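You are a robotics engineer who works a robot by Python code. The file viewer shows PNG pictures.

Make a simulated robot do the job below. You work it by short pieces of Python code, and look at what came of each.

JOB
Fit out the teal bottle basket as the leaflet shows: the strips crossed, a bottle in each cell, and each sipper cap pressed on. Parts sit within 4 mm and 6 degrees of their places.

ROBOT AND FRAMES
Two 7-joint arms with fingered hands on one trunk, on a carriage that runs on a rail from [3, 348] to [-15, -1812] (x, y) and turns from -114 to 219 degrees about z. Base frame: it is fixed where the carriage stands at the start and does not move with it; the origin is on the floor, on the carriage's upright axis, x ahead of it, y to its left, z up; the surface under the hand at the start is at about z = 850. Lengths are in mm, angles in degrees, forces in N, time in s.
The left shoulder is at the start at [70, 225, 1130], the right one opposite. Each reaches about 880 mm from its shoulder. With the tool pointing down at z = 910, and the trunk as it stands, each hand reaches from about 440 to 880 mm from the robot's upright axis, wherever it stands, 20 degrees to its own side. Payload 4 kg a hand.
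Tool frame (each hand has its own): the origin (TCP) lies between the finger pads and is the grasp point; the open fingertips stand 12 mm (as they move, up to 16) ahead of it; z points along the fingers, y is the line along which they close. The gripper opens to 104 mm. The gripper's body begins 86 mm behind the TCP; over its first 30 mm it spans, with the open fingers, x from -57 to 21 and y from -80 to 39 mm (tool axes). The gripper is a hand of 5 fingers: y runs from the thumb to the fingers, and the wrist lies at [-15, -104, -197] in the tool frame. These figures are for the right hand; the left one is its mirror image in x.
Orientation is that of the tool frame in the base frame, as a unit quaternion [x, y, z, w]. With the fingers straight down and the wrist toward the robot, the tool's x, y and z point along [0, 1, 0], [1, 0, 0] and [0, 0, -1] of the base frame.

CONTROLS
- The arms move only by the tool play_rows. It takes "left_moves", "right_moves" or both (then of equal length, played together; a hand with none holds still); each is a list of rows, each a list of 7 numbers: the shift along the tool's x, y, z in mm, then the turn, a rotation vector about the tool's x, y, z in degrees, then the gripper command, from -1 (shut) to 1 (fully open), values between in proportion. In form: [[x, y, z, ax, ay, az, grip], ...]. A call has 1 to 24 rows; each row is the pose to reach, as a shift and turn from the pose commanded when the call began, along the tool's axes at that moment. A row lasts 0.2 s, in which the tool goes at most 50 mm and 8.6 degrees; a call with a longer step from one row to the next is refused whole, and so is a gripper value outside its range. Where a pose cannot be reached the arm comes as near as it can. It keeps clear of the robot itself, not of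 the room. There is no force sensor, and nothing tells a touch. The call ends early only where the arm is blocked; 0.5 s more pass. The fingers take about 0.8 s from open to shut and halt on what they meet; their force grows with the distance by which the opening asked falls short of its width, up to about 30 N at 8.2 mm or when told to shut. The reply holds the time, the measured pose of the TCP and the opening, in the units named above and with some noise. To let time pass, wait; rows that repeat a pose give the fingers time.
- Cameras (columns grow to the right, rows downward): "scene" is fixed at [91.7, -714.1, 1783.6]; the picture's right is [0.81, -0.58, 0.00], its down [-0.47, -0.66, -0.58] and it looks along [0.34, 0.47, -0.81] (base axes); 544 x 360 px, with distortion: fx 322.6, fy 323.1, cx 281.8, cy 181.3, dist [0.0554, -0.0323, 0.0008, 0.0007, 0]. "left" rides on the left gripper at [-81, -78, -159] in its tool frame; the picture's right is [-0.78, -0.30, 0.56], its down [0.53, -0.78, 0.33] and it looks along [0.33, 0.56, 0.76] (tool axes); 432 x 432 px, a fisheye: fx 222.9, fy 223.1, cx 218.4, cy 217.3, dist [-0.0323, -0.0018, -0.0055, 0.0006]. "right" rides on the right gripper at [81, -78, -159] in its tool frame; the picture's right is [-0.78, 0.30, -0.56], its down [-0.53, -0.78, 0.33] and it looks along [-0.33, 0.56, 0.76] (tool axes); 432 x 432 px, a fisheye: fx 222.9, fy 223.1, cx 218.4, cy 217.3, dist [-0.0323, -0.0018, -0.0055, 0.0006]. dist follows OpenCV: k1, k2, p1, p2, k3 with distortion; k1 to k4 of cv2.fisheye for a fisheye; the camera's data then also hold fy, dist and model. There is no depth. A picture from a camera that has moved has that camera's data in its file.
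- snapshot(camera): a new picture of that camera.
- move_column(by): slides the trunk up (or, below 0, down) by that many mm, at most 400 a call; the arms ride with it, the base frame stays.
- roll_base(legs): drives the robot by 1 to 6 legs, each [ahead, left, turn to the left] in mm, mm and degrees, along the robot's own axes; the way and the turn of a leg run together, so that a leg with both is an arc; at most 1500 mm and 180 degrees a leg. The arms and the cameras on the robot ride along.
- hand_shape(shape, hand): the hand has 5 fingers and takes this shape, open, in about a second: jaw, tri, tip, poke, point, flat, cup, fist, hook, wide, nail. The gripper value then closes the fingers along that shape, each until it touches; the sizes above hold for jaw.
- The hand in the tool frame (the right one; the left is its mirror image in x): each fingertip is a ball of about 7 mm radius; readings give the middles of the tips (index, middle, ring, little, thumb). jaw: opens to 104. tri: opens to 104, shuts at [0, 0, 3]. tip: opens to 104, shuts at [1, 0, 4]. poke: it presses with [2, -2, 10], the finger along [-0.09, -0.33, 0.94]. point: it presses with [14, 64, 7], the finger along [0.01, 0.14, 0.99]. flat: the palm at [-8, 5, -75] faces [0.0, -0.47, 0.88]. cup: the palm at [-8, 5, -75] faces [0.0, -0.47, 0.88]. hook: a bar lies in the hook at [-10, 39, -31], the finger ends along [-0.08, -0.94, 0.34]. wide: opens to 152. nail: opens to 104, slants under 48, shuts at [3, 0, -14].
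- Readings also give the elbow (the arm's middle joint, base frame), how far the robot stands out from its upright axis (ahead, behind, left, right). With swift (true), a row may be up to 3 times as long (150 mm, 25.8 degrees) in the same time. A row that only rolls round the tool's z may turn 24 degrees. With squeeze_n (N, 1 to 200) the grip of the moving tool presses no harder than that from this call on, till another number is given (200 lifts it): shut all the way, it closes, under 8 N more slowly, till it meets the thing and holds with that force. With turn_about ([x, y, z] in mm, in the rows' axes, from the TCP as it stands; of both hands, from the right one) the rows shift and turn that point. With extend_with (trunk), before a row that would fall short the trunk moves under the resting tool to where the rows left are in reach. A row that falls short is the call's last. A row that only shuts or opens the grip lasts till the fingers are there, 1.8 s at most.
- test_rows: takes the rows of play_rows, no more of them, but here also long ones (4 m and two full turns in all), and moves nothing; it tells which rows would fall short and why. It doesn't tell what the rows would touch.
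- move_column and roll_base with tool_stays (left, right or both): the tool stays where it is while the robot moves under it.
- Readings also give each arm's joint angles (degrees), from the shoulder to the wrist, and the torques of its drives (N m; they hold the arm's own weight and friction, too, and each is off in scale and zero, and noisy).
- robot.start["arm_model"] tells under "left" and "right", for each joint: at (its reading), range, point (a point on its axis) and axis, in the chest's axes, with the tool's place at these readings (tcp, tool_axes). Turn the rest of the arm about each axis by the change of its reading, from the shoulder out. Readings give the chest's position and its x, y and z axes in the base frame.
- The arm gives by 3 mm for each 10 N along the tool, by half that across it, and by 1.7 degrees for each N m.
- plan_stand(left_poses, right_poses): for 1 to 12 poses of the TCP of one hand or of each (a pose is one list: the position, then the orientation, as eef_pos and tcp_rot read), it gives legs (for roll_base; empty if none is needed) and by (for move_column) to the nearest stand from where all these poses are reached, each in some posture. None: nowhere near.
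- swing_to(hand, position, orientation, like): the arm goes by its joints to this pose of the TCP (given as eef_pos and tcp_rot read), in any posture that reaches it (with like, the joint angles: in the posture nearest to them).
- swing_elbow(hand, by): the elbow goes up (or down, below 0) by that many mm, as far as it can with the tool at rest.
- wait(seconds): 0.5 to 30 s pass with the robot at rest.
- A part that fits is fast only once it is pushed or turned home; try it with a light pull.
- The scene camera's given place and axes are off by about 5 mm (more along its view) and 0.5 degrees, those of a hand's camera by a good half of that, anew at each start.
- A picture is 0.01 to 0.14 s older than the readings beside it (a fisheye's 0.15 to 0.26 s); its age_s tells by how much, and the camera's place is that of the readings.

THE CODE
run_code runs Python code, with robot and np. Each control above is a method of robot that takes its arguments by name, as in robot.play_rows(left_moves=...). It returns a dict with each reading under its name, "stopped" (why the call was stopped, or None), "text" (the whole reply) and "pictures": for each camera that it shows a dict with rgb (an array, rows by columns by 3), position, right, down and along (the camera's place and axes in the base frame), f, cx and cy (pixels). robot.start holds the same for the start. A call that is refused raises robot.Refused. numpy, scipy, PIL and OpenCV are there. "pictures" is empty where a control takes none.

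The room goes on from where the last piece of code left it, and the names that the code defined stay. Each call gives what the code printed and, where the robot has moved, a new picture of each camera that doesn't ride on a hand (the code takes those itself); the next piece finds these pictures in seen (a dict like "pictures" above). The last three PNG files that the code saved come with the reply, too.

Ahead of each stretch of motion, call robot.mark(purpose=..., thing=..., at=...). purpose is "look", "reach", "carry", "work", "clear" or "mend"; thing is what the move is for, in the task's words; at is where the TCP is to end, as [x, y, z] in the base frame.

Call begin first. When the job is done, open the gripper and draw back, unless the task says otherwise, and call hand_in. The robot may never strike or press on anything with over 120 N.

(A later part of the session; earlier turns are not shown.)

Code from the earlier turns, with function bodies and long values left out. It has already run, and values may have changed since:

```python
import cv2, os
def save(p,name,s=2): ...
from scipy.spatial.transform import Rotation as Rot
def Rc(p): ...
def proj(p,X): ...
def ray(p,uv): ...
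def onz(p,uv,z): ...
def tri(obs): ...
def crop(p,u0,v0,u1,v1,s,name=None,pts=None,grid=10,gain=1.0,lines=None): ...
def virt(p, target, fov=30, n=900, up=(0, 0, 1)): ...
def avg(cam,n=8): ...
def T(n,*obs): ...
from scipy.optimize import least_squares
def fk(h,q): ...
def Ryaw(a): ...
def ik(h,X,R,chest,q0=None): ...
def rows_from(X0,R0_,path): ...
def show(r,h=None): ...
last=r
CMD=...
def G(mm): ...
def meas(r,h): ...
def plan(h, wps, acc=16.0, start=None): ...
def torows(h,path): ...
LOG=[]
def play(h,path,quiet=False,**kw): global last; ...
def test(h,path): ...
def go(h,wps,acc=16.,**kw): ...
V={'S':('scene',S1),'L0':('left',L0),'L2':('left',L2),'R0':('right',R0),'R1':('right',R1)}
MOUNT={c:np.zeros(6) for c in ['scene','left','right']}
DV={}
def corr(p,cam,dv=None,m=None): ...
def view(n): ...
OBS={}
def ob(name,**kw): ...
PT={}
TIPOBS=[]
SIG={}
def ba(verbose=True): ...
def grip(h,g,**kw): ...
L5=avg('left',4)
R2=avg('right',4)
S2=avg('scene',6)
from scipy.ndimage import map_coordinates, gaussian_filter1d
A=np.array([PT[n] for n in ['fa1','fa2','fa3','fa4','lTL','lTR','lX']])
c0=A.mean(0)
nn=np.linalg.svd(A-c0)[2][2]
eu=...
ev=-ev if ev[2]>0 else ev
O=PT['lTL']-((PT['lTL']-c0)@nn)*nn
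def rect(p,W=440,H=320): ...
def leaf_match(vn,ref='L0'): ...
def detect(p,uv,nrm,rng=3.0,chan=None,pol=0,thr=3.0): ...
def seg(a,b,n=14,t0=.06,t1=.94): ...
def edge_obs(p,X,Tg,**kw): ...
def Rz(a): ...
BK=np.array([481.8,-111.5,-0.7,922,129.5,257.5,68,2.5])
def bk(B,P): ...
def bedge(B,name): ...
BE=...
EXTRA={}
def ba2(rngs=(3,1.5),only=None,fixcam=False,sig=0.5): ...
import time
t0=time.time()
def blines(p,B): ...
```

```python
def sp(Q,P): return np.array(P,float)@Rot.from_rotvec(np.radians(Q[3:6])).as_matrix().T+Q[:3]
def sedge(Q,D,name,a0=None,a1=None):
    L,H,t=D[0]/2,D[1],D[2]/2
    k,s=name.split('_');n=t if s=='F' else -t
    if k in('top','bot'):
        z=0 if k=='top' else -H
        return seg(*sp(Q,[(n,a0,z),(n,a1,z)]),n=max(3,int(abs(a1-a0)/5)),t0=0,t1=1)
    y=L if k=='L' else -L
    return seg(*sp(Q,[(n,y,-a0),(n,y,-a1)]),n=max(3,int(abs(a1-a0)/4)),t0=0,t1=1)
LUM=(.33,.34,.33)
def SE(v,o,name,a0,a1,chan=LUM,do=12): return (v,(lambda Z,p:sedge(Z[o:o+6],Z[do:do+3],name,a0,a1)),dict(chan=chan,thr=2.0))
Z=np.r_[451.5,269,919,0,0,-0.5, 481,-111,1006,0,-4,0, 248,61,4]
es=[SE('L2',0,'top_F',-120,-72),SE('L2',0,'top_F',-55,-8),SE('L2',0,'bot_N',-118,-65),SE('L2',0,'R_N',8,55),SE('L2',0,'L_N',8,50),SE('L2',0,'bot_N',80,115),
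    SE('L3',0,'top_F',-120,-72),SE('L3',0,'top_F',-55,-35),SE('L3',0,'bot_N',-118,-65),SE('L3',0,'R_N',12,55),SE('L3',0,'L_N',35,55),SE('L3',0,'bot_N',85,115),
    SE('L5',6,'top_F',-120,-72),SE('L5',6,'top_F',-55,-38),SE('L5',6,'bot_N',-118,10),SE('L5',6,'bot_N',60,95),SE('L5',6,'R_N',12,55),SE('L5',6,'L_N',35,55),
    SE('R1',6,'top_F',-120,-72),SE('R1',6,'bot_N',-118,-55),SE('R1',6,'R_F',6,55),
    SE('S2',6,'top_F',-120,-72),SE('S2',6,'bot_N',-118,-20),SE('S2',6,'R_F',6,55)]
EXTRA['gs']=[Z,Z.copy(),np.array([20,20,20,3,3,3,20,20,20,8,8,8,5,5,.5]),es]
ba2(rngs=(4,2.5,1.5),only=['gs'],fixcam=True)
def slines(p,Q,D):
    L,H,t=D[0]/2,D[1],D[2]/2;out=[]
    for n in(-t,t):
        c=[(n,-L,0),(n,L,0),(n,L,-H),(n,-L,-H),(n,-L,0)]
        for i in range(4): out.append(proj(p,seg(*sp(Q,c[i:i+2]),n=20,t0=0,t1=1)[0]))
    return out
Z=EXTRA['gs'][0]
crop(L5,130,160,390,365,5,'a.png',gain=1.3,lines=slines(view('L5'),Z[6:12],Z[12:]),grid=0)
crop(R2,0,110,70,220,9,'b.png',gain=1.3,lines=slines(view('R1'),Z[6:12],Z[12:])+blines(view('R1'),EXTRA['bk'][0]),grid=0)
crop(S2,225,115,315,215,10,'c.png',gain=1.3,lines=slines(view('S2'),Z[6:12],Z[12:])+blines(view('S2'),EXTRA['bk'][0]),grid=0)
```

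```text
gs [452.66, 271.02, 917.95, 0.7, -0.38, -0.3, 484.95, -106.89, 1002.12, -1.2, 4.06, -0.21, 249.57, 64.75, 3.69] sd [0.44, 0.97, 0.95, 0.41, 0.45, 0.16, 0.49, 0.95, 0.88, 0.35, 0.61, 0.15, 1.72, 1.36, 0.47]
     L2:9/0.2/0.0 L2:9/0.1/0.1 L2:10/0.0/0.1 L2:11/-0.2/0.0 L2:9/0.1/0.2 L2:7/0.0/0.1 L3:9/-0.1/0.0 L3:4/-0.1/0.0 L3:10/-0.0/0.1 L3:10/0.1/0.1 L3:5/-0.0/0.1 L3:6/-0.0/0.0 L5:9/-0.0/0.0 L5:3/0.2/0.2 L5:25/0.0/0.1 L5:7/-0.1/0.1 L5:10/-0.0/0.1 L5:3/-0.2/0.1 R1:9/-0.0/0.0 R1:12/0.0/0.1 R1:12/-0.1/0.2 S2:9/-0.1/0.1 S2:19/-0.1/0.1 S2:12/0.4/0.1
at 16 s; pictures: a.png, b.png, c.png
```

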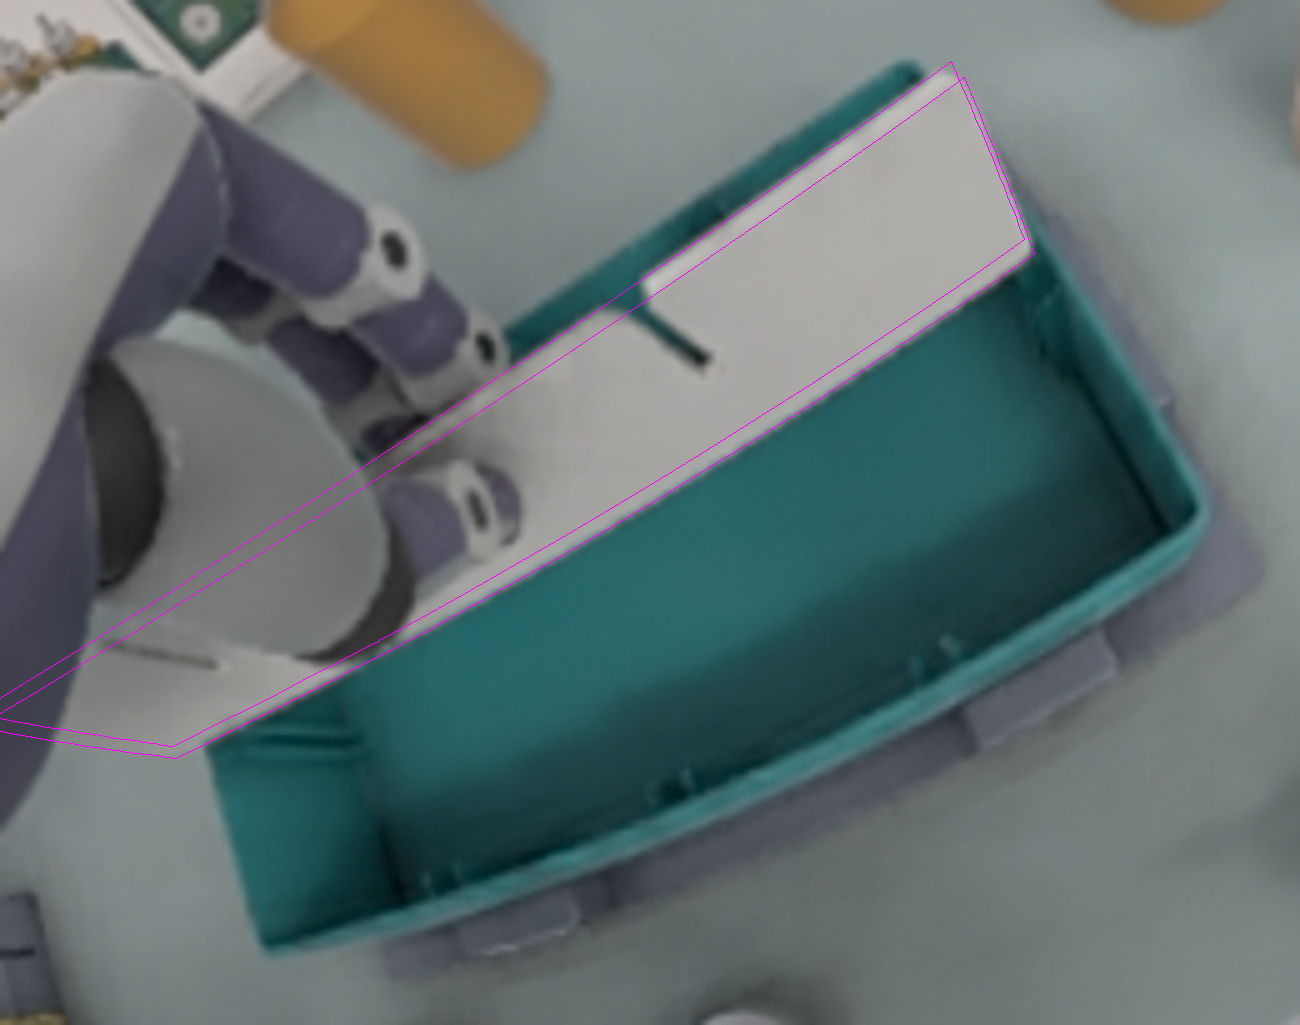

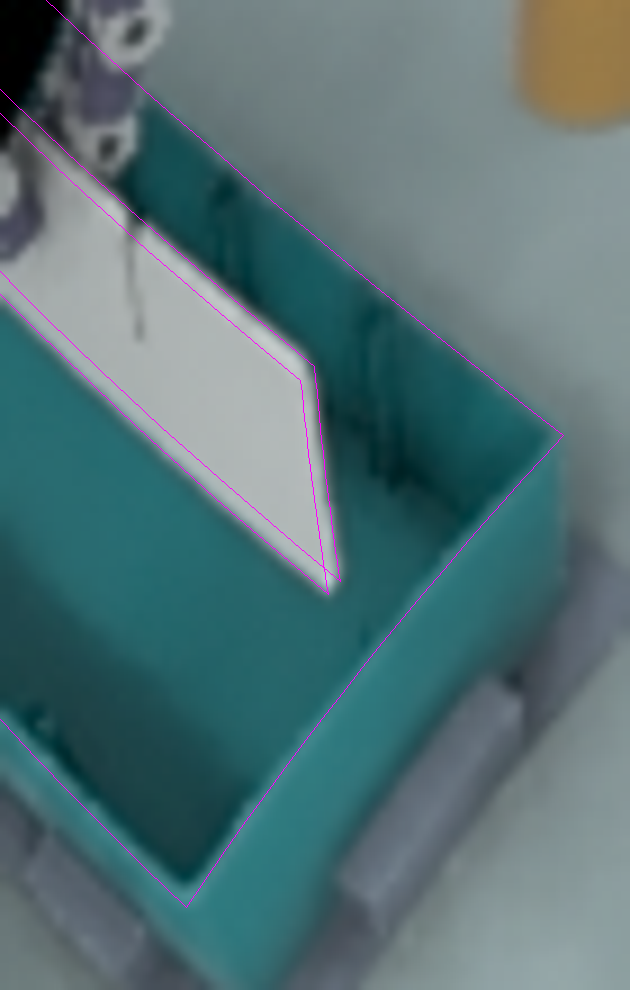

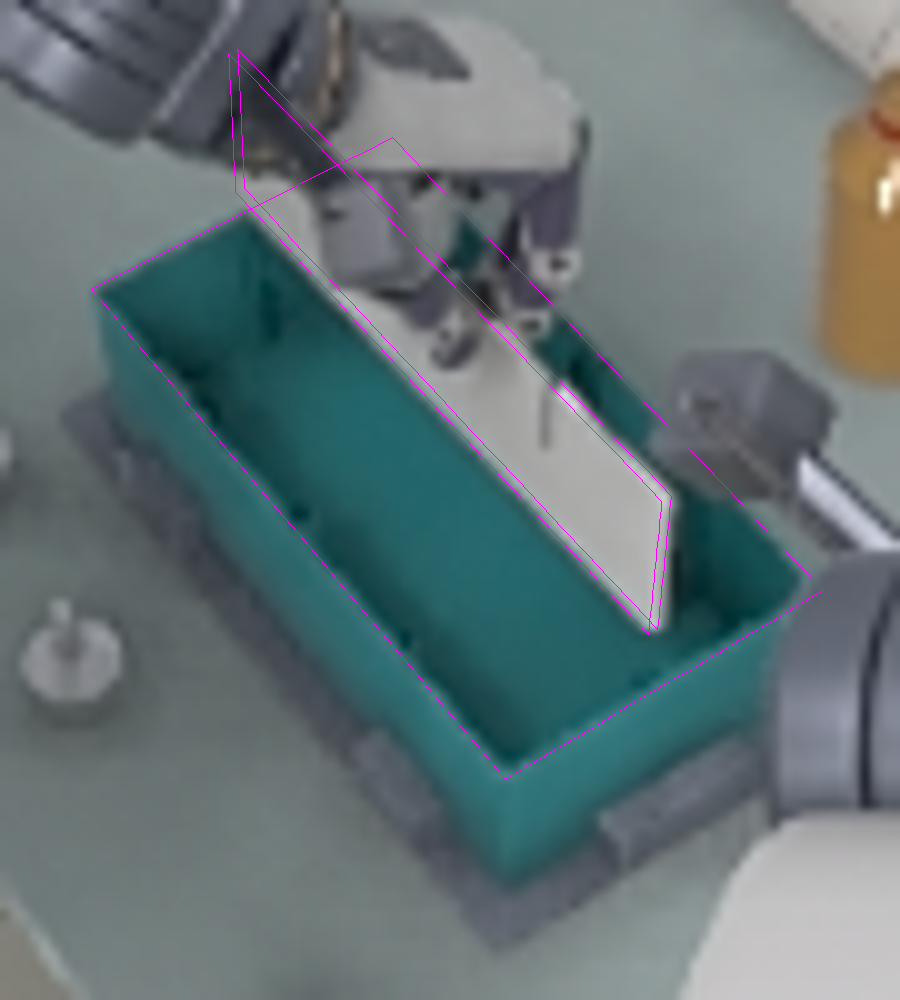

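```python
def retarget(h,C,Rs,C2,Rs2,Xact=None):
    # object frame (C,Rs) now -> (C2,Rs2); returns the pose to command
    Rcx=Rs2@Rs.T;X,R,_=CMD[h]
    Xa=meas(last,h)[0] if Xact is None else Xact
    return X+(np.array(C2)+Rcx@(Xa-np.array(C))-Xa),Rcx@R
B=EXTRA['bk'][0];Z=EXTRA['gs'][0]
Rs=Rot.from_rotvec(np.radians(Z[9:12])).as_matrix()
X,R=retarget('left',Z[6:9],Rs,[B[0],B[1],B[3]+64.7+5],Rz(B[2]))
print(X,CMD['left'][0])
r=go('left',[dict(X=X,R=R,v=12)]);print(r['left_fingertips'])
L6=avg('left',5);R3=avg('right',5);S3=avg('scene',6)
V['L6']=('left',L6);V['R3']=('right',R3);V['S3']=('scene',S3);DV['R3']=DV['R1'].copy()
for k in ['position','right','down','along']: R3[k]=R2[k]
save(L6,'a.png',3)
```

```text
[ 478.9 -132.   977.8] [ 481. -129.  992.]
left 3 rows t 16.9 at [ 478.  -132.   978.1] err [-0.9  0.   0.3] rot [-0.21, 0.33, 0.05] gap 0.0 q [57, 18, -86, 111, 18, -94, 86] 
[[-10.1, 3.3, 3.1], [9.5, 4.0, 3.6], [25.4, -3.7, -65.0], [36.9, -5.0, -70.2], [-0.1, -7.4, 2.8]]
at 17 s; pictures: scene, a.png
```

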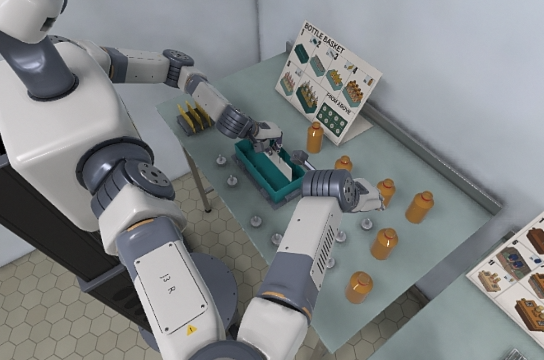

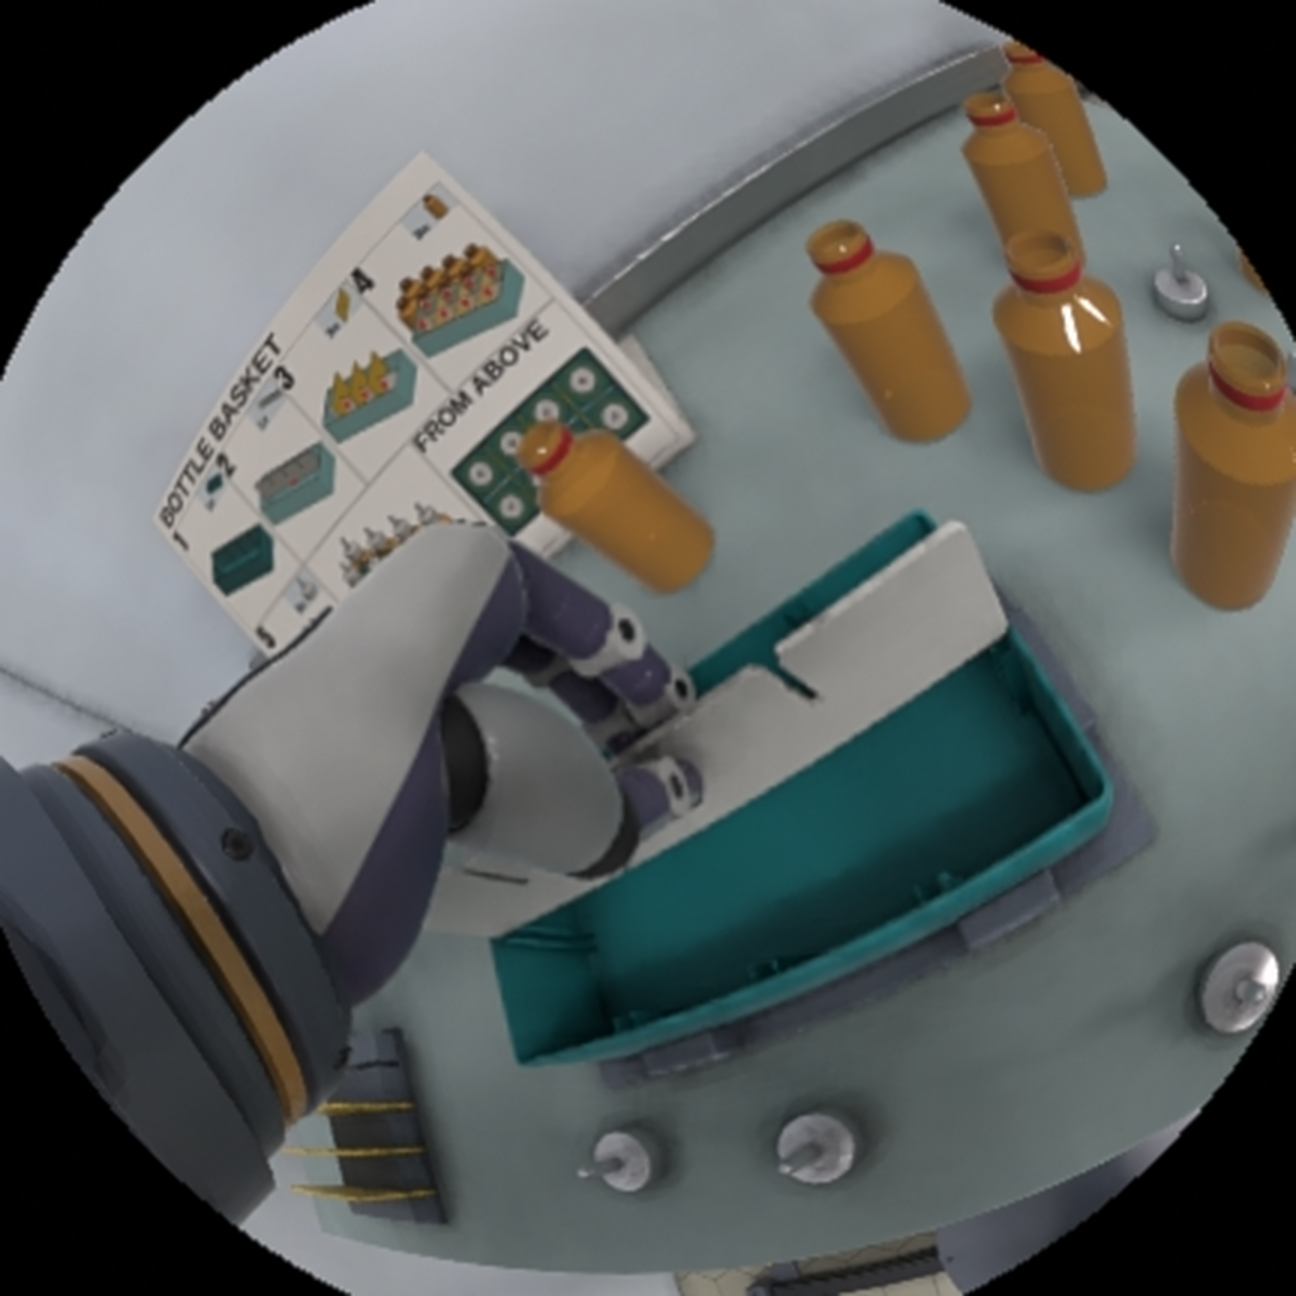

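```python
print(leaf_match('L6'))
def BEd(v,e,a,b): return (v,(lambda B,p:seg(*bedge(B,e),n=max(3,int((b-a)*20)),t0=a,t1=b)),dict(chan=None if e.startswith('in') else (-1,.5,.5),thr=2.5))
EXTRA['bk'][3]+=[BEd('L6',*e) for e in [('top_F',.62,.97),('top_L',.05,.42),('top_R',.05,.48),('in_N',.03,.2),('in_N',.3,.45),('in_N',.55,.7),('in_N',.8,.97),('v_NL',.08,.8)]]
ba2(only=['bk'])
DV['R3']=DV['R1'].copy();B=EXTRA['bk'][0]
Z0=EXTRA['gs'][0];Z=np.r_[Z0,B[0],B[1],B[3]+69.7,0,0,B[2]]
es=EXTRA['gs'][3]+[SE('L6',15,'top_F',-120,-72),SE('L6',15,'top_F',-55,-38),SE('L6',15,'bot_N',-118,10),SE('L6',15,'bot_N',60,105),SE('L6',15,'R_N',12,55),SE('L6',15,'L_N',35,55),
    SE('R3',15,'top_F',-120,-72),SE('R3',15,'bot_N',-118,-55),SE('R3',15,'R_F',6,55),
    SE('S3',15,'top_F',-120,-72),SE('S3',15,'bot_N',-118,-20),SE('S3',15,'bot_N',30,110),SE('S3',15,'R_F',6,55),SE('S2',6,'bot_N',30,110)]
pm=Z.copy();pm[3:5]=0;pm[12:15]=[250,64,4]
EXTRA['gs']=[Z,pm,np.array([20,20,20,.1,1,3,20,20,20,8,8,8,5,5,.5,20,20,20,8,8,8]),es]
ba2(rngs=(3,1.5),only=['gs'],fixcam=True)
Z=EXTRA['gs'][0]
def inb(P): return (np.array(P)-[B[0],B[1],B[3]])@Rz(B[2])
print('bottom corners in basket frame',inb(sp(Z[15:21],[(0,-Z[12]/2,-Z[13]),(0,Z[12]/2,-Z[13])])))
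crop(L6,300,185,360,250,16,'a.png',gain=2.0,grid=0)
crop(L6,140,285,210,335,16,'b.png',gain=2.0,grid=0)
crop(R3,10,140,70,215,14,'c.png',gain=1.8,grid=0)
```

```text
8
scene [2.4, 0.25, -2.73, 0.07, 0.29, 0.4] [2.81, 2.57, 2.35, 0.13, 0.14, 0.12]
left [0.12, 3.47, 1.45, 0.06, -0.04, 0.34] [0.68, 0.69, 1.47, 0.12, 0.11, 0.11]
right [-1.36, -1.92, 4.48, 0.01, -0.0, 0.14] [0.9, 0.8, 1.66, 0.15, 0.17, 0.1]
bk [481.6, -110.06, -0.58, 919.8, 130.4, 260.07, 59.88, 1.98] sd [1.21, 0.67, 0.1, 1.49, 0.38, 0.58, 3.25, 0.23]
     L0:17/0.4/0.2 L0:18/0.4/0.1 L0:8/-0.5/0.1 L0:3/0.2/0.1 R0:18/0.0/0.2 R0:8/-0.3/0.1 R0:3/0.1/0.1 R0:3/0.0/0.1 R0:7/-0.0/0.2 R0:7/0.1/0.2 R0:4/-0.2/0.1 R0:3/0.4/0.3 S:10/0.0/0.1 S:18/-0.0/0.1 S:14/0.2/0.1 L2:5/0.2/0.1 L2:14/0.5/0.2 L5:7/-0.0/0.2 L5:7/-0.0/0.2 L5:8/-0.2/0.1 L5:3/0.1/0.1 L5:3/0.1/0.2 L5:3/-0.0/0.1 L5:3/-0.1/0.1 L5:14/-0.0/0.3 R1:11/0.2/0.2 R1:14/-0.5/0.1 R1:3/0.1/0.1 R1:7/-0.2/0.1 R1:7/-0.1/0.1 L6:7/-0.1/0.2 L6:7/-0.1/0.1 L6:8/-0.0/0.1 L6:3/-0.0/0.3 L6:3/0.0/0.2 L6:3/-0.1/0.1 L6:3/-0.1/0.1 L6:14/0.1/0.2
gs [452.58, 272.26, 917.81, 0.04, -0.52, -0.59, 484.51, -105.25, 1002.08, -1.62, 3.82, -0.38, 251.78, 65.45, 3.7, 481.42, -110.49, 988.86, -1.17, -0.05, -0.51] sd [0.4, 0.59, 0.83, 0.1, 0.36, 0.08, 0.45, 0.73, 0.79, 0.32, 0.48, 0.14, 1.38, 1.11, 0.43, 0.42, 0.74, 0.67, 0.29, 0.45, 0.13]
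     L2:9/0.2/0.1 L2:9/0.0/0.1 L2:10/-0.0/0.1 L2:11/-0.2/0.1 L2:9/0.1/0.2 L2:7/0.1/0.1 L3:9/-0.0/0.1 L3:4/-0.2/0.1 L3:10/-0.0/0.1 L3:10/0.2/0.2 L3:5/-0.2/0.1 L3:6/-0.1/0.1 L5:9/0.0/0.0 L5:3/0.0/0.1 L5:25/0.0/0.1 L5:7/-0.1/0.1 L5:10/-0.0/0.1 L5:2/-0.2/0.1 R1:9/0.0/0.0 R1:12/0.1/0.1 R1:12/-0.2/0.1 S2:9/-0.1/0.2 S2:19/-0.1/0.1 S2:12/0.4/0.1 L6:9/-0.0/0.1 L6:2/-0.1/0.1 L6:25/-0.0/0.1 L6:9/-0.1/0.1 L6:10/-0.0/0.1 L6:5/0.0/0.1 R3:9/0.0/0.0 R3:12/0.0/0.0 R3:12/0.1/0.1 S3:9/0.2/0.2 S3:19/0.2/0.1 S3:9/0.5/0.5 S3:12/-0.0/0.0 S2:16/0.2/0.1
bottom corners in basket frame [[   0.  -127.6    6.2]
 [  -0.3  124.1    1. ]]
at 17 s; pictures: a.png, b.png, c.png
```

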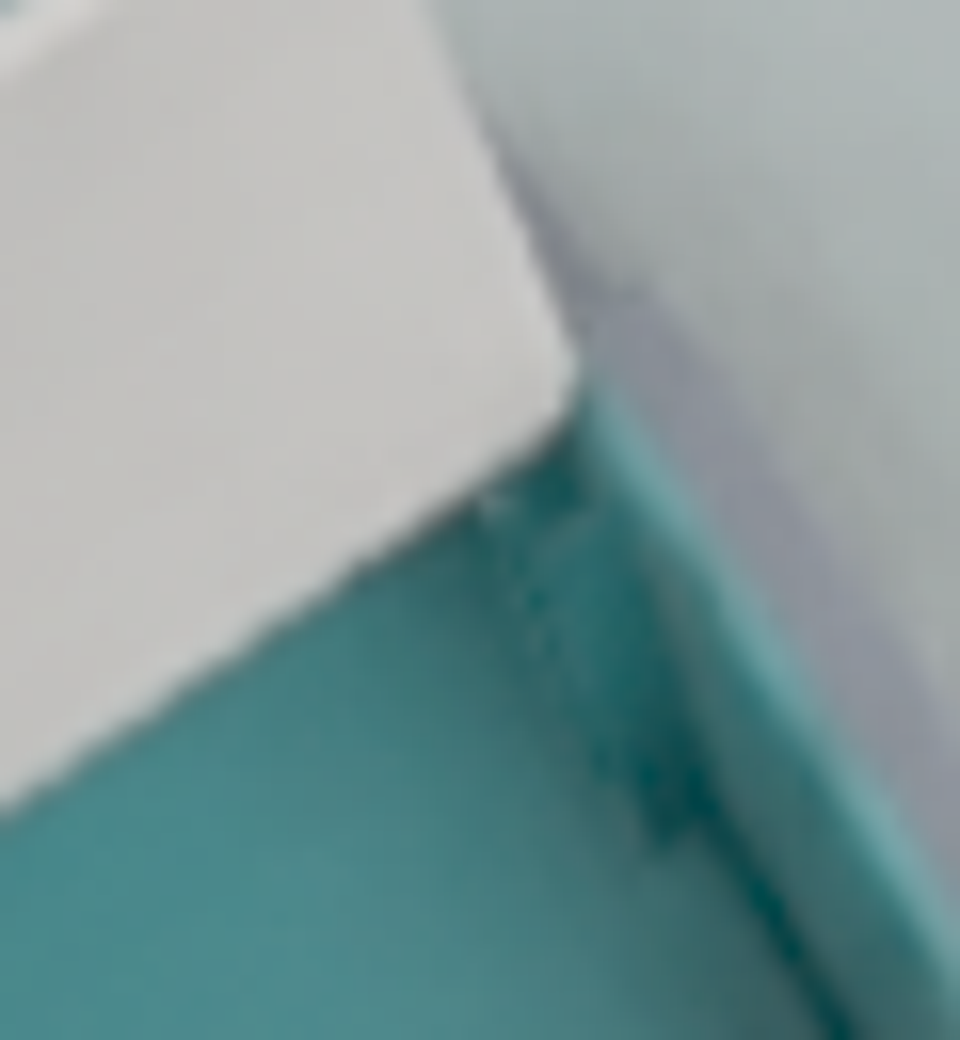

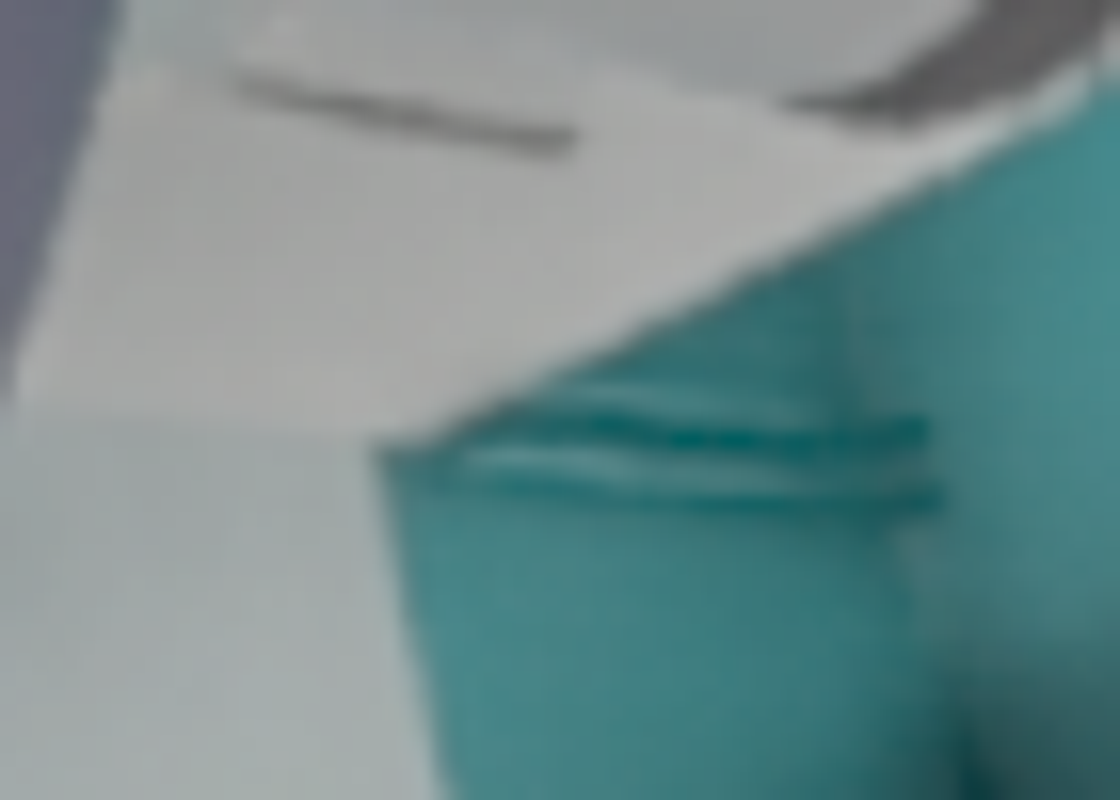

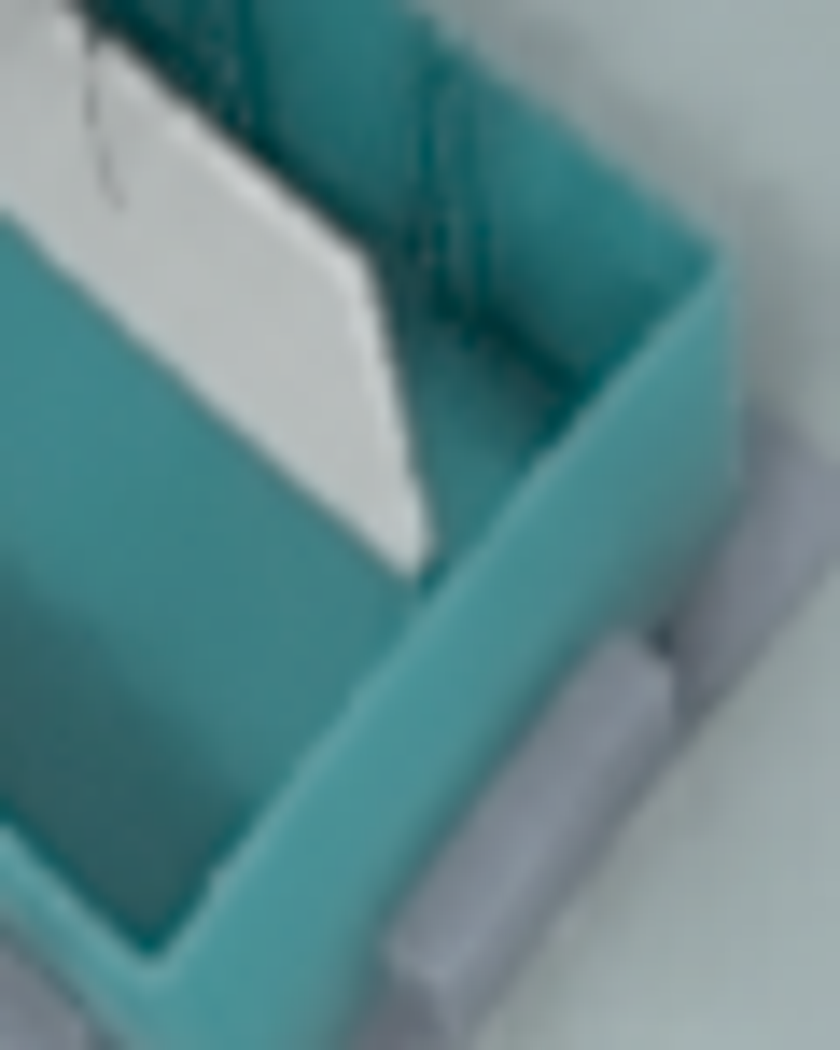

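```python
Rs=Rot.from_rotvec(np.radians(Z[18:21])).as_matrix()
Rt=Rz(B[2])@Rot.from_euler('x',0.15,degrees=True).as_matrix()
X1,R1_=retarget('left',Z[15:18],Rs,[B[0],B[1],Z[17]-1],Rt)
X2=X1-[0,0,24]
print(X1)
r=go('left',[dict(X=X1,R=R1_,v=5),dict(X=X2,v=6)]);print(r['left_fingertips'])
L7=avg('left',4);R4=avg('right',4);S4=avg('scene',4)
for k in ['position','right','down','along']: R4[k]=R2[k]
V['L7']=('left',L7);V['R4']=('right',R4);V['S4']=('scene',S4);DV['R4']=DV['R1'].copy()
crop(L7,130,160,390,375,5,'a.png',gain=1.6,grid=0)
crop(R4,0,110,80,225,9,'b.png',gain=1.6,grid=0)
```

```text
[ 479.  -131.3  976.3]
left 6 rows t 18.6 at [ 478.7 -130.4  951.7] err [-0.3  0.9 -0.6] rot [-0.24, 0.12, 0.01] gap 0.0 q [56, 18, -89, 108, 15, -92, 87] 
[[-10.1, 3.3, 3.1], [9.5, 4.0, 3.6], [25.4, -3.7, -65.0], [36.9, -5.0, -70.2], [-0.1, -7.4, 2.8]]
at 19 s; pictures: scene, a.png, b.png
```

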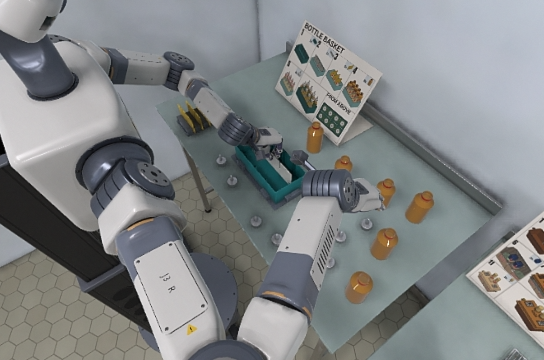

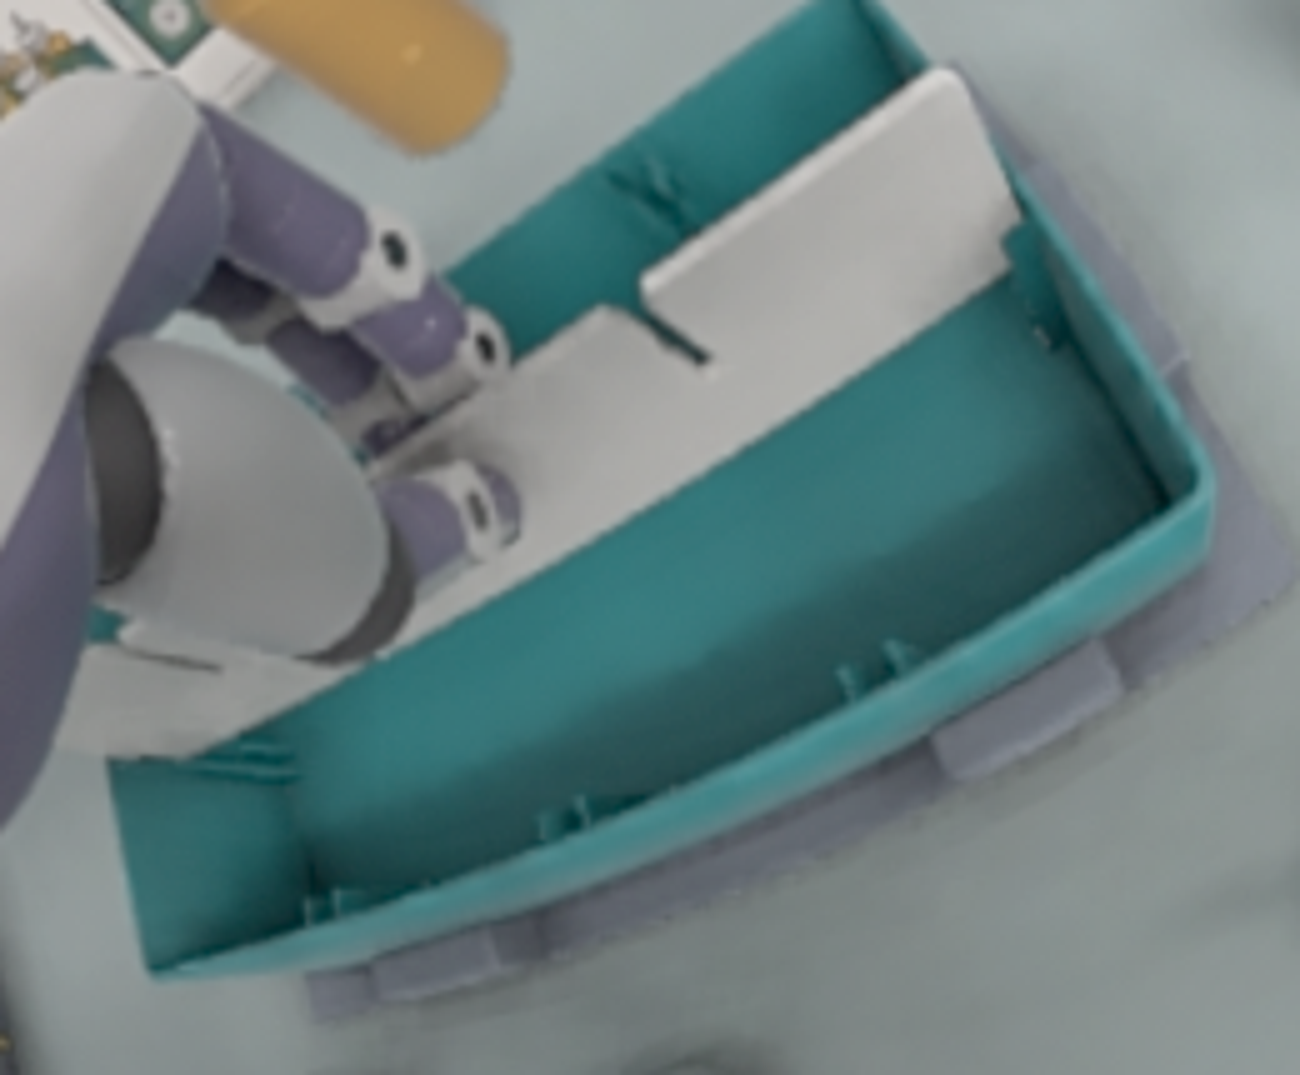

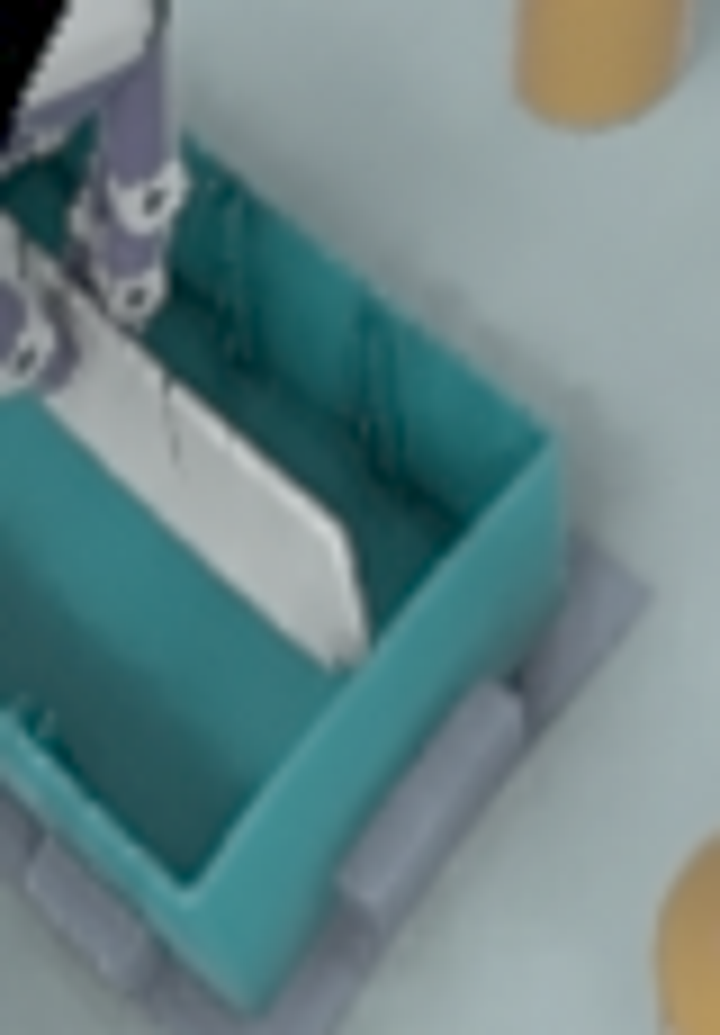

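```python
print(tri([(view('L0'),(339.8,250.2)),(view('R0'),(24,145))]),tri([(view('L5'),(362.8,266.5)),(view('L6'),(363.5,266.5))])[1])
X=CMD['left'][0]
r=go('left',[dict(X=X-[0,0,36],v=10),dict(X=X-[0,0,47],v=4)]);print(r['left_fingertips'],r['left_joint torques'],LOG[-2][4]['left_joint torques'])
L8=avg('left',4);R5=avg('right',4);S5=avg('scene',4)
for k in ['position','right','down','along']: R5[k]=R2[k]
V['L8']=('left',L8);V['R5']=('right',R5);V['S5']=('scene',S5);DV['R5']=DV['R1'].copy()
crop(L8,90,120,400,400,4,'a.png',gain=1.6,grid=0)
crop(R5,0,110,80,225,9,'b.png',gain=1.6,grid=0)
```

```text
(array([543.9,  12.7, 858.7]), [1.9, 1.9]) [1.3, 1.3]
left 7 rows t 20.4 at [ 479.7 -131.6  906.6] err [ 0.7 -0.3  1.3] rot [-0.16, 0.04, 0.17] gap 0.0 q [52, 17, -91, 103, 11, -87, 88] 
[[-10.1, 3.3, 3.1], [9.5, 4.0, 3.6], [25.4, -3.7, -65.0], [36.9, -5.0, -70.2], [-0.1, -7.4, 2.8]] [14.63, -0.08, 4.39, 3.35, -0.42, -0.01, 0.08] [15.88, -0.12, 5.67, 3.64, -0.66, 0.07, 0.08]
at 20 s; pictures: scene, a.png, b.png
```

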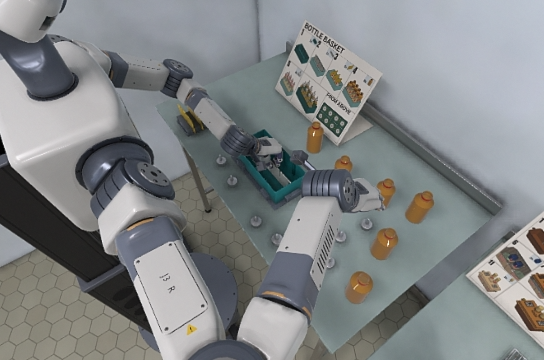

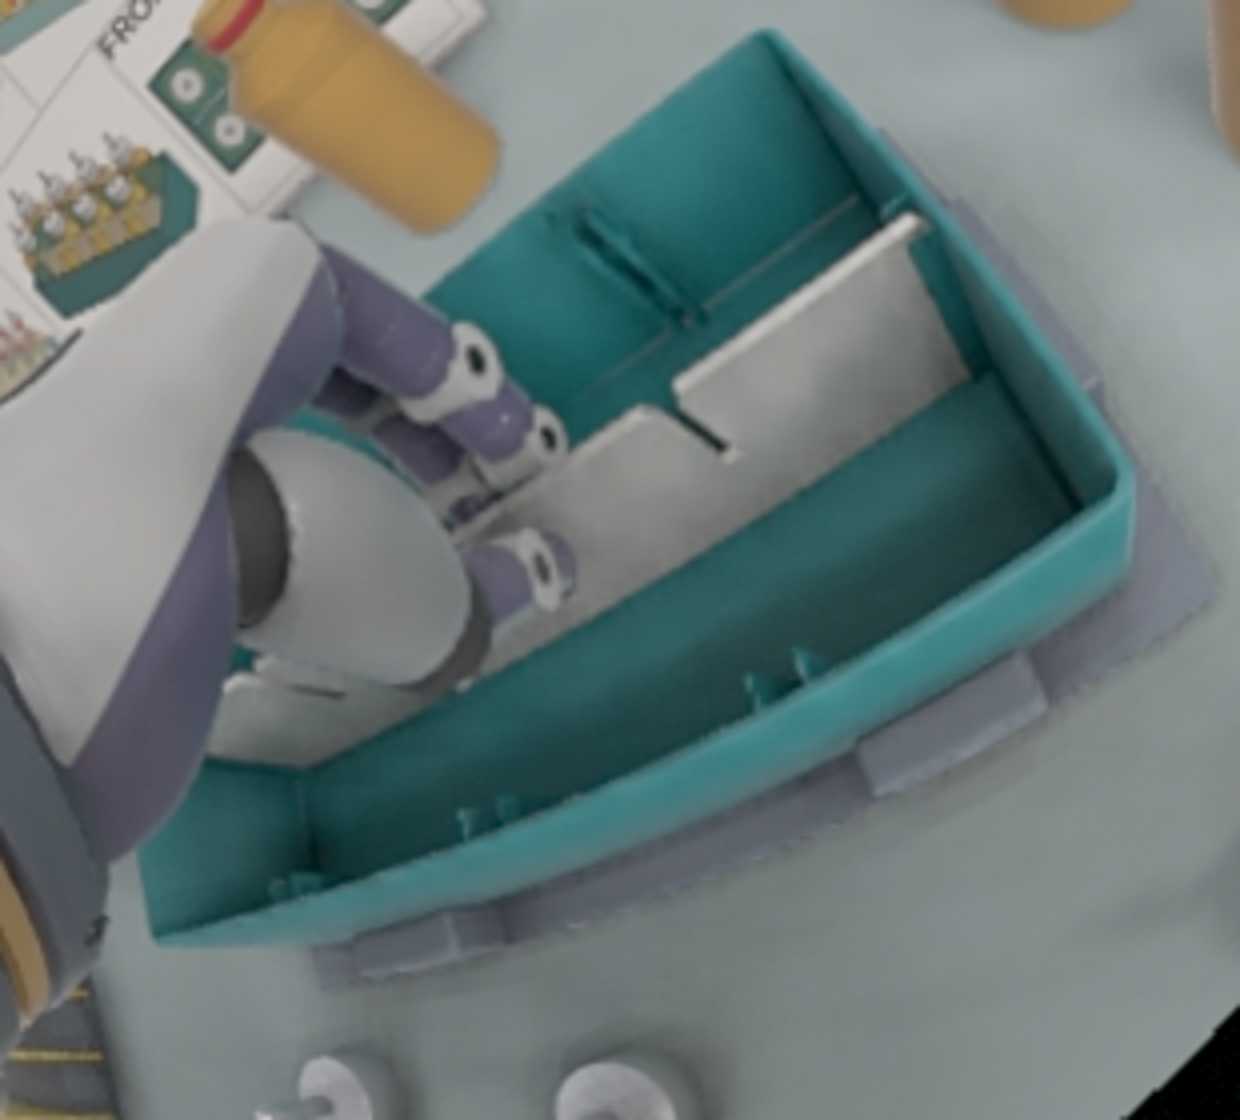

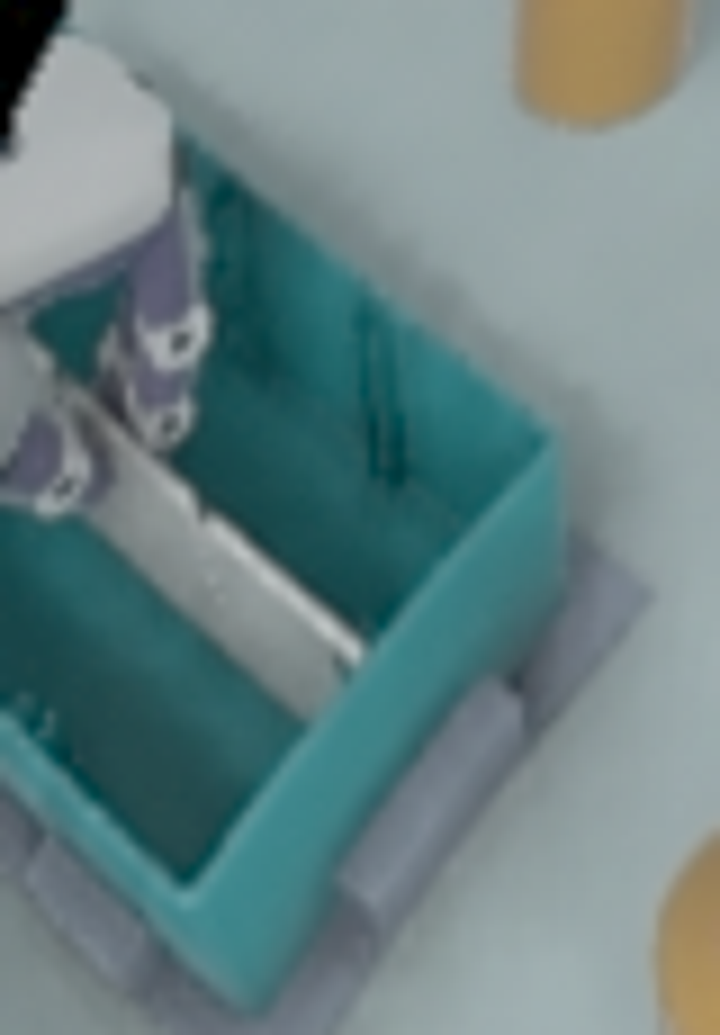

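```python
def regview(vn,edges,leaf=True):
    # register one hand view on the known basket (+leaflet points), other things fixed
    B=EXTRA['bk'][0];cam,p=V[vn];dv=DV.get(vn,np.zeros(6)).copy()
    if leaf: leaf_match(vn)
    nm=[n for n in OBS if vn in OBS[n] and n in PT]
    for rg in(3,1.5):
        w=corr(p,cam,dv);E=[]
        for e,a,b in edges:
            _,fn,kw=BEd(vn,e,a,b);X,Tg=fn(B,w);q,n_,ok=edge_obs(w,X,Tg,rng=rg,**kw);E.append((X[ok],q[ok],n_[ok]))
        def f(d):
            w=corr(p,cam,d);o=[d/[.5,.5,.5,.08,.08,.08]]+[((proj(w,X)-q)*n_).sum(1)/0.6 for X,q,n_ in E if len(X)]
            if nm: o.append(((proj(w,np.array([PT[n] for n in nm]))-np.array([OBS[n][vn] for n in nm]))/0.4).ravel())
            return np.concatenate(o)
        s=least_squares(f,dv,loss='soft_l1',f_scale=1.5);dv=s.x
    DV[vn]=dv;w=corr(p,cam,dv)
    print(vn,'dv',dv.round(2).tolist(),len(nm),[round(float(((proj(w,X)-q)*n_).sum(1).mean()),1) for X,q,n_ in E if len(X)])
regview('L8',[('top_F',.65,.97),('top_R',.05,.35),('top_R',.65,.95),('in_N',.03,.2),('in_N',.3,.45),('in_N',.55,.7),('in_N',.8,.97),('v_NL',.08,.8)])
def fitstrip(Q0,D,es,sg=(5,5,8,3,3,3),rngs=(3,1.5)):
    Z=np.r_[Q0,D];EXTRA['tmp']=[Z,Z.copy(),np.r_[sg,.01,.01,.01],[SE(v,0,n,a,b,chan=ch,do=6) for v,n,a,b,ch in es]]
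    ba2(rngs=rngs,only=['tmp'],fixcam=True);return EXTRA.pop('tmp')[0][:6]
DG=np.array([251.5,65.3,3.8])
Q=fitstrip([B[0],B[1],918,0,0,B[2]],DG,[('L8','top_F',-115,-72,LUM),('L8','top_F',-55,-38,LUM),('L8','bot_N',-112,0,LUM),('L8','bot_N',50,105,LUM),('R5','top_F',-115,-72,LUM),('R5','bot_N',-85,-10,LUM),('S5','top_F',-110,-40,LUM)])
print(inb(sp(Q,[(0,-126,0),(0,126,0),(0,-126,-65.3),(0,126,-65.3)])))
crop(L8,230,140,380,260,9,'a.png',gain=2.0,lines=slines(view('L8'),Q,DG)[:4])
# floor line of the far wall
for uv in [(290,178),(240,215.5),(304,169.5)]:
    d=ray(view('L8'),uv)[0];o=view('L8')['position'];n=Rz(B[2])[:,0];t=((B[4]/2-B[7])-(o-[B[0],B[1],0])@n)/(d@n);print(o+t*d)
```

```text
L8 dv [2.26, -0.48, -0.37, 0.02, 0.12, 0.05] 8 [-0.1, 0.0, 0.1, -0.0, 0.2, 0.1, -0.2, 0.0]
tmp [480.69, -110.07, 917.77, -0.08, -0.28, -0.62, 251.5, 65.3, 3.8] sd [0.86, 5.0, 1.65, 1.08, 0.22, 0.51, 0.01, 0.01, 0.01]
     L8:8/-0.0/0.1 L8:3/0.1/0.2 L8:22/0.0/0.1 L8:10/-0.0/0.1 R5:8/-0.0/0.1 R5:15/0.0/0.1 S5:14/0.1/0.4
[[  -1.  -126.    -1.8]
 [  -0.8  126.    -2.2]
 [  -0.7 -126.1  -67.1]
 [  -0.5  125.9  -67.5]]
[ 543.8 -215.7  851.5]
[ 544.5 -140.8  849.5]
[ 543.6 -235.   848.8]
at 20 s; pictures: a.png
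```

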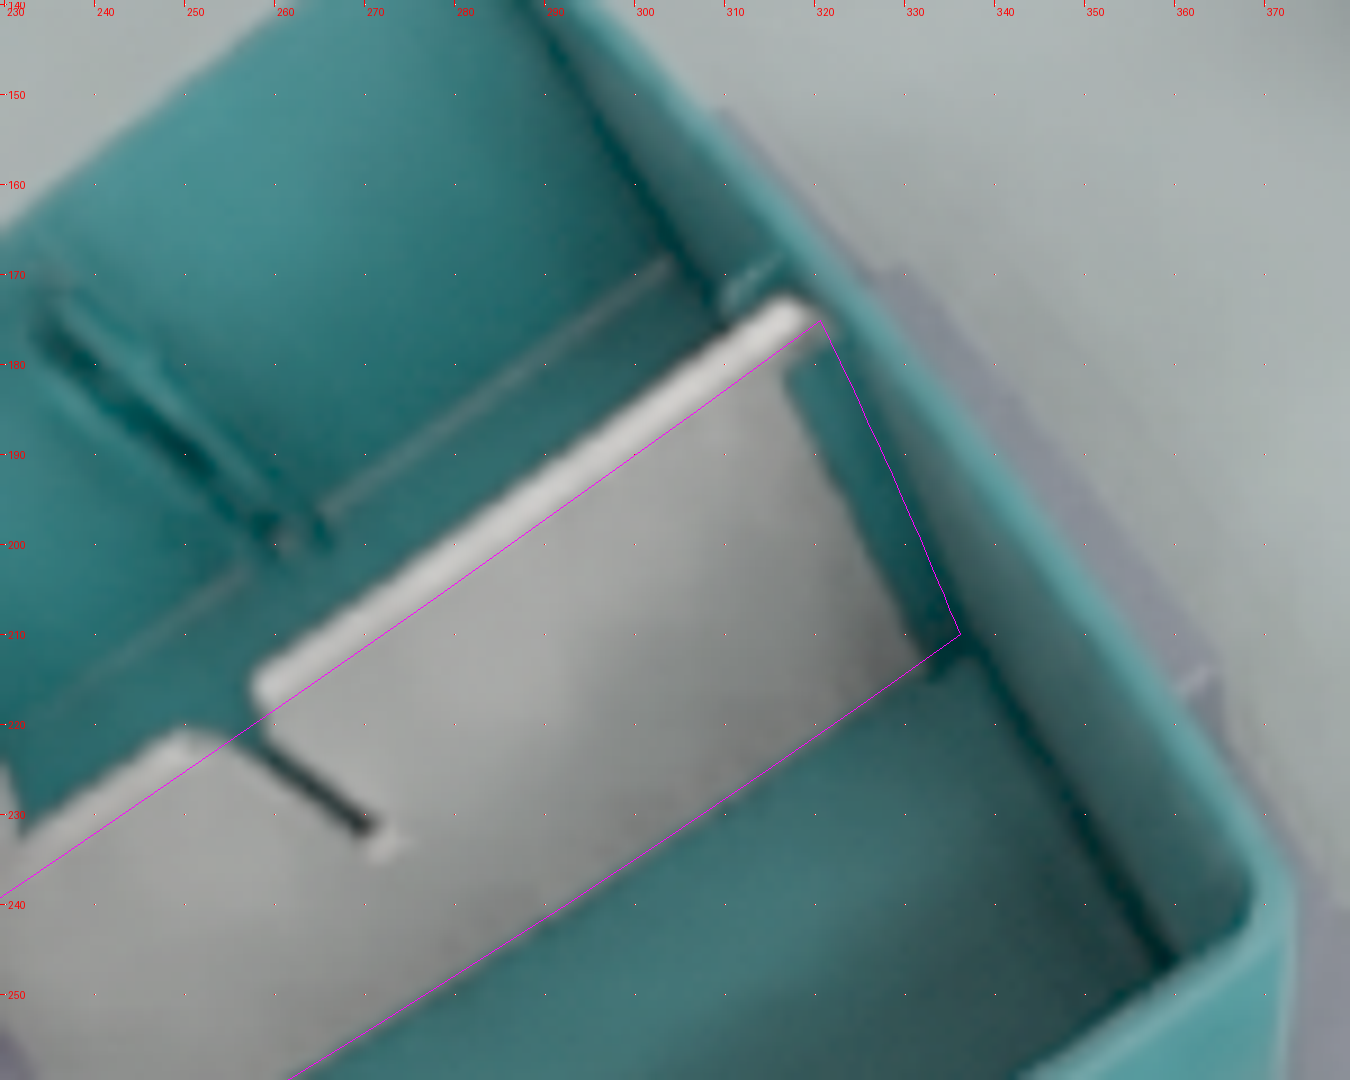

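```python
robot.mark(purpose='work',thing='long strip',at=[479,-131,903])
X=CMD['left'][0]
r=go('left',[dict(X=X-[0,0,4.5],v=2.5)]);print(r['left_fingertips'],r['left_joint torques'])
L9=avg('left',4);R6=avg('right',4)
for k in ['position','right','down','along']: R6[k]=R2[k]
V['L9']=('left',L9);V['R6']=('right',R6);DV['R6']=DV['R1'].copy()
regview('L9',[('top_F',.65,.97),('top_R',.05,.35),('top_R',.65,.95),('in_N',.03,.2),('in_N',.3,.45),('in_N',.55,.7),('in_N',.8,.97),('v_NL',.08,.8)])
Q=fitstrip([B[0],B[1],916,0,0,B[2]],DG,[('L9','top_F',-115,-72,LUM),('L9','top_F',-55,-38,LUM),('L9','bot_N',-112,0,LUM),('L9','bot_N',50,105,LUM),('R6','top_F',-115,-72,LUM),('R6','bot_N',-85,-10,LUM)])
print(inb(sp(Q,[(0,-126,0),(0,126,0),(0,-126,-65.3),(0,126,-65.3)])))
crop(L9,230,140,380,260,9,'a.png',gain=2.0)
```

```text
left 2 rows t 21.3 at [ 477.8 -131.4  906.1] err [-1.2 -0.1  5.3] rot [-0.16, -0.13, 0.17] gap 0.0 q [52, 17, -91, 102, 10, -87, 88] 
[[-9.3, 3.9, 2.8], [9.7, 4.2, 3.0], [25.4, -3.7, -65.0], [36.9, -5.0, -70.2], [-0.1, -7.4, 2.8]] [10.47, -0.6, 2.08, 2.26, 0.55, 0.4, 0.05]
L9 dv [1.1, 0.19, -0.33, -0.06, 0.14, 0.01] 14 [-0.1, -0.0, 0.1, 0.1, 0.2, 0.1, -0.2, 0.1]
tmp [481.37, -110.06, 916.69, 0.04, -0.05, -0.57, 251.5, 65.3, 3.8] sd [0.87, 5.0, 1.62, 1.06, 0.24, 0.51, 0.01, 0.01, 0.01]
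     L9:8/-0.0/0.0 L9:3/0.1/0.1 L9:22/0.0/0.1 L9:9/-0.0/0.1 R6:8/-0.0/0.1 R6:15/0.0/0.1
[[  -0.2 -126.    -3.2]
 [  -0.2  126.    -3. ]
 [  -0.2 -126.   -68.5]
 [  -0.2  126.   -68.3]]
at 21 s; pictures: scene, a.png
```

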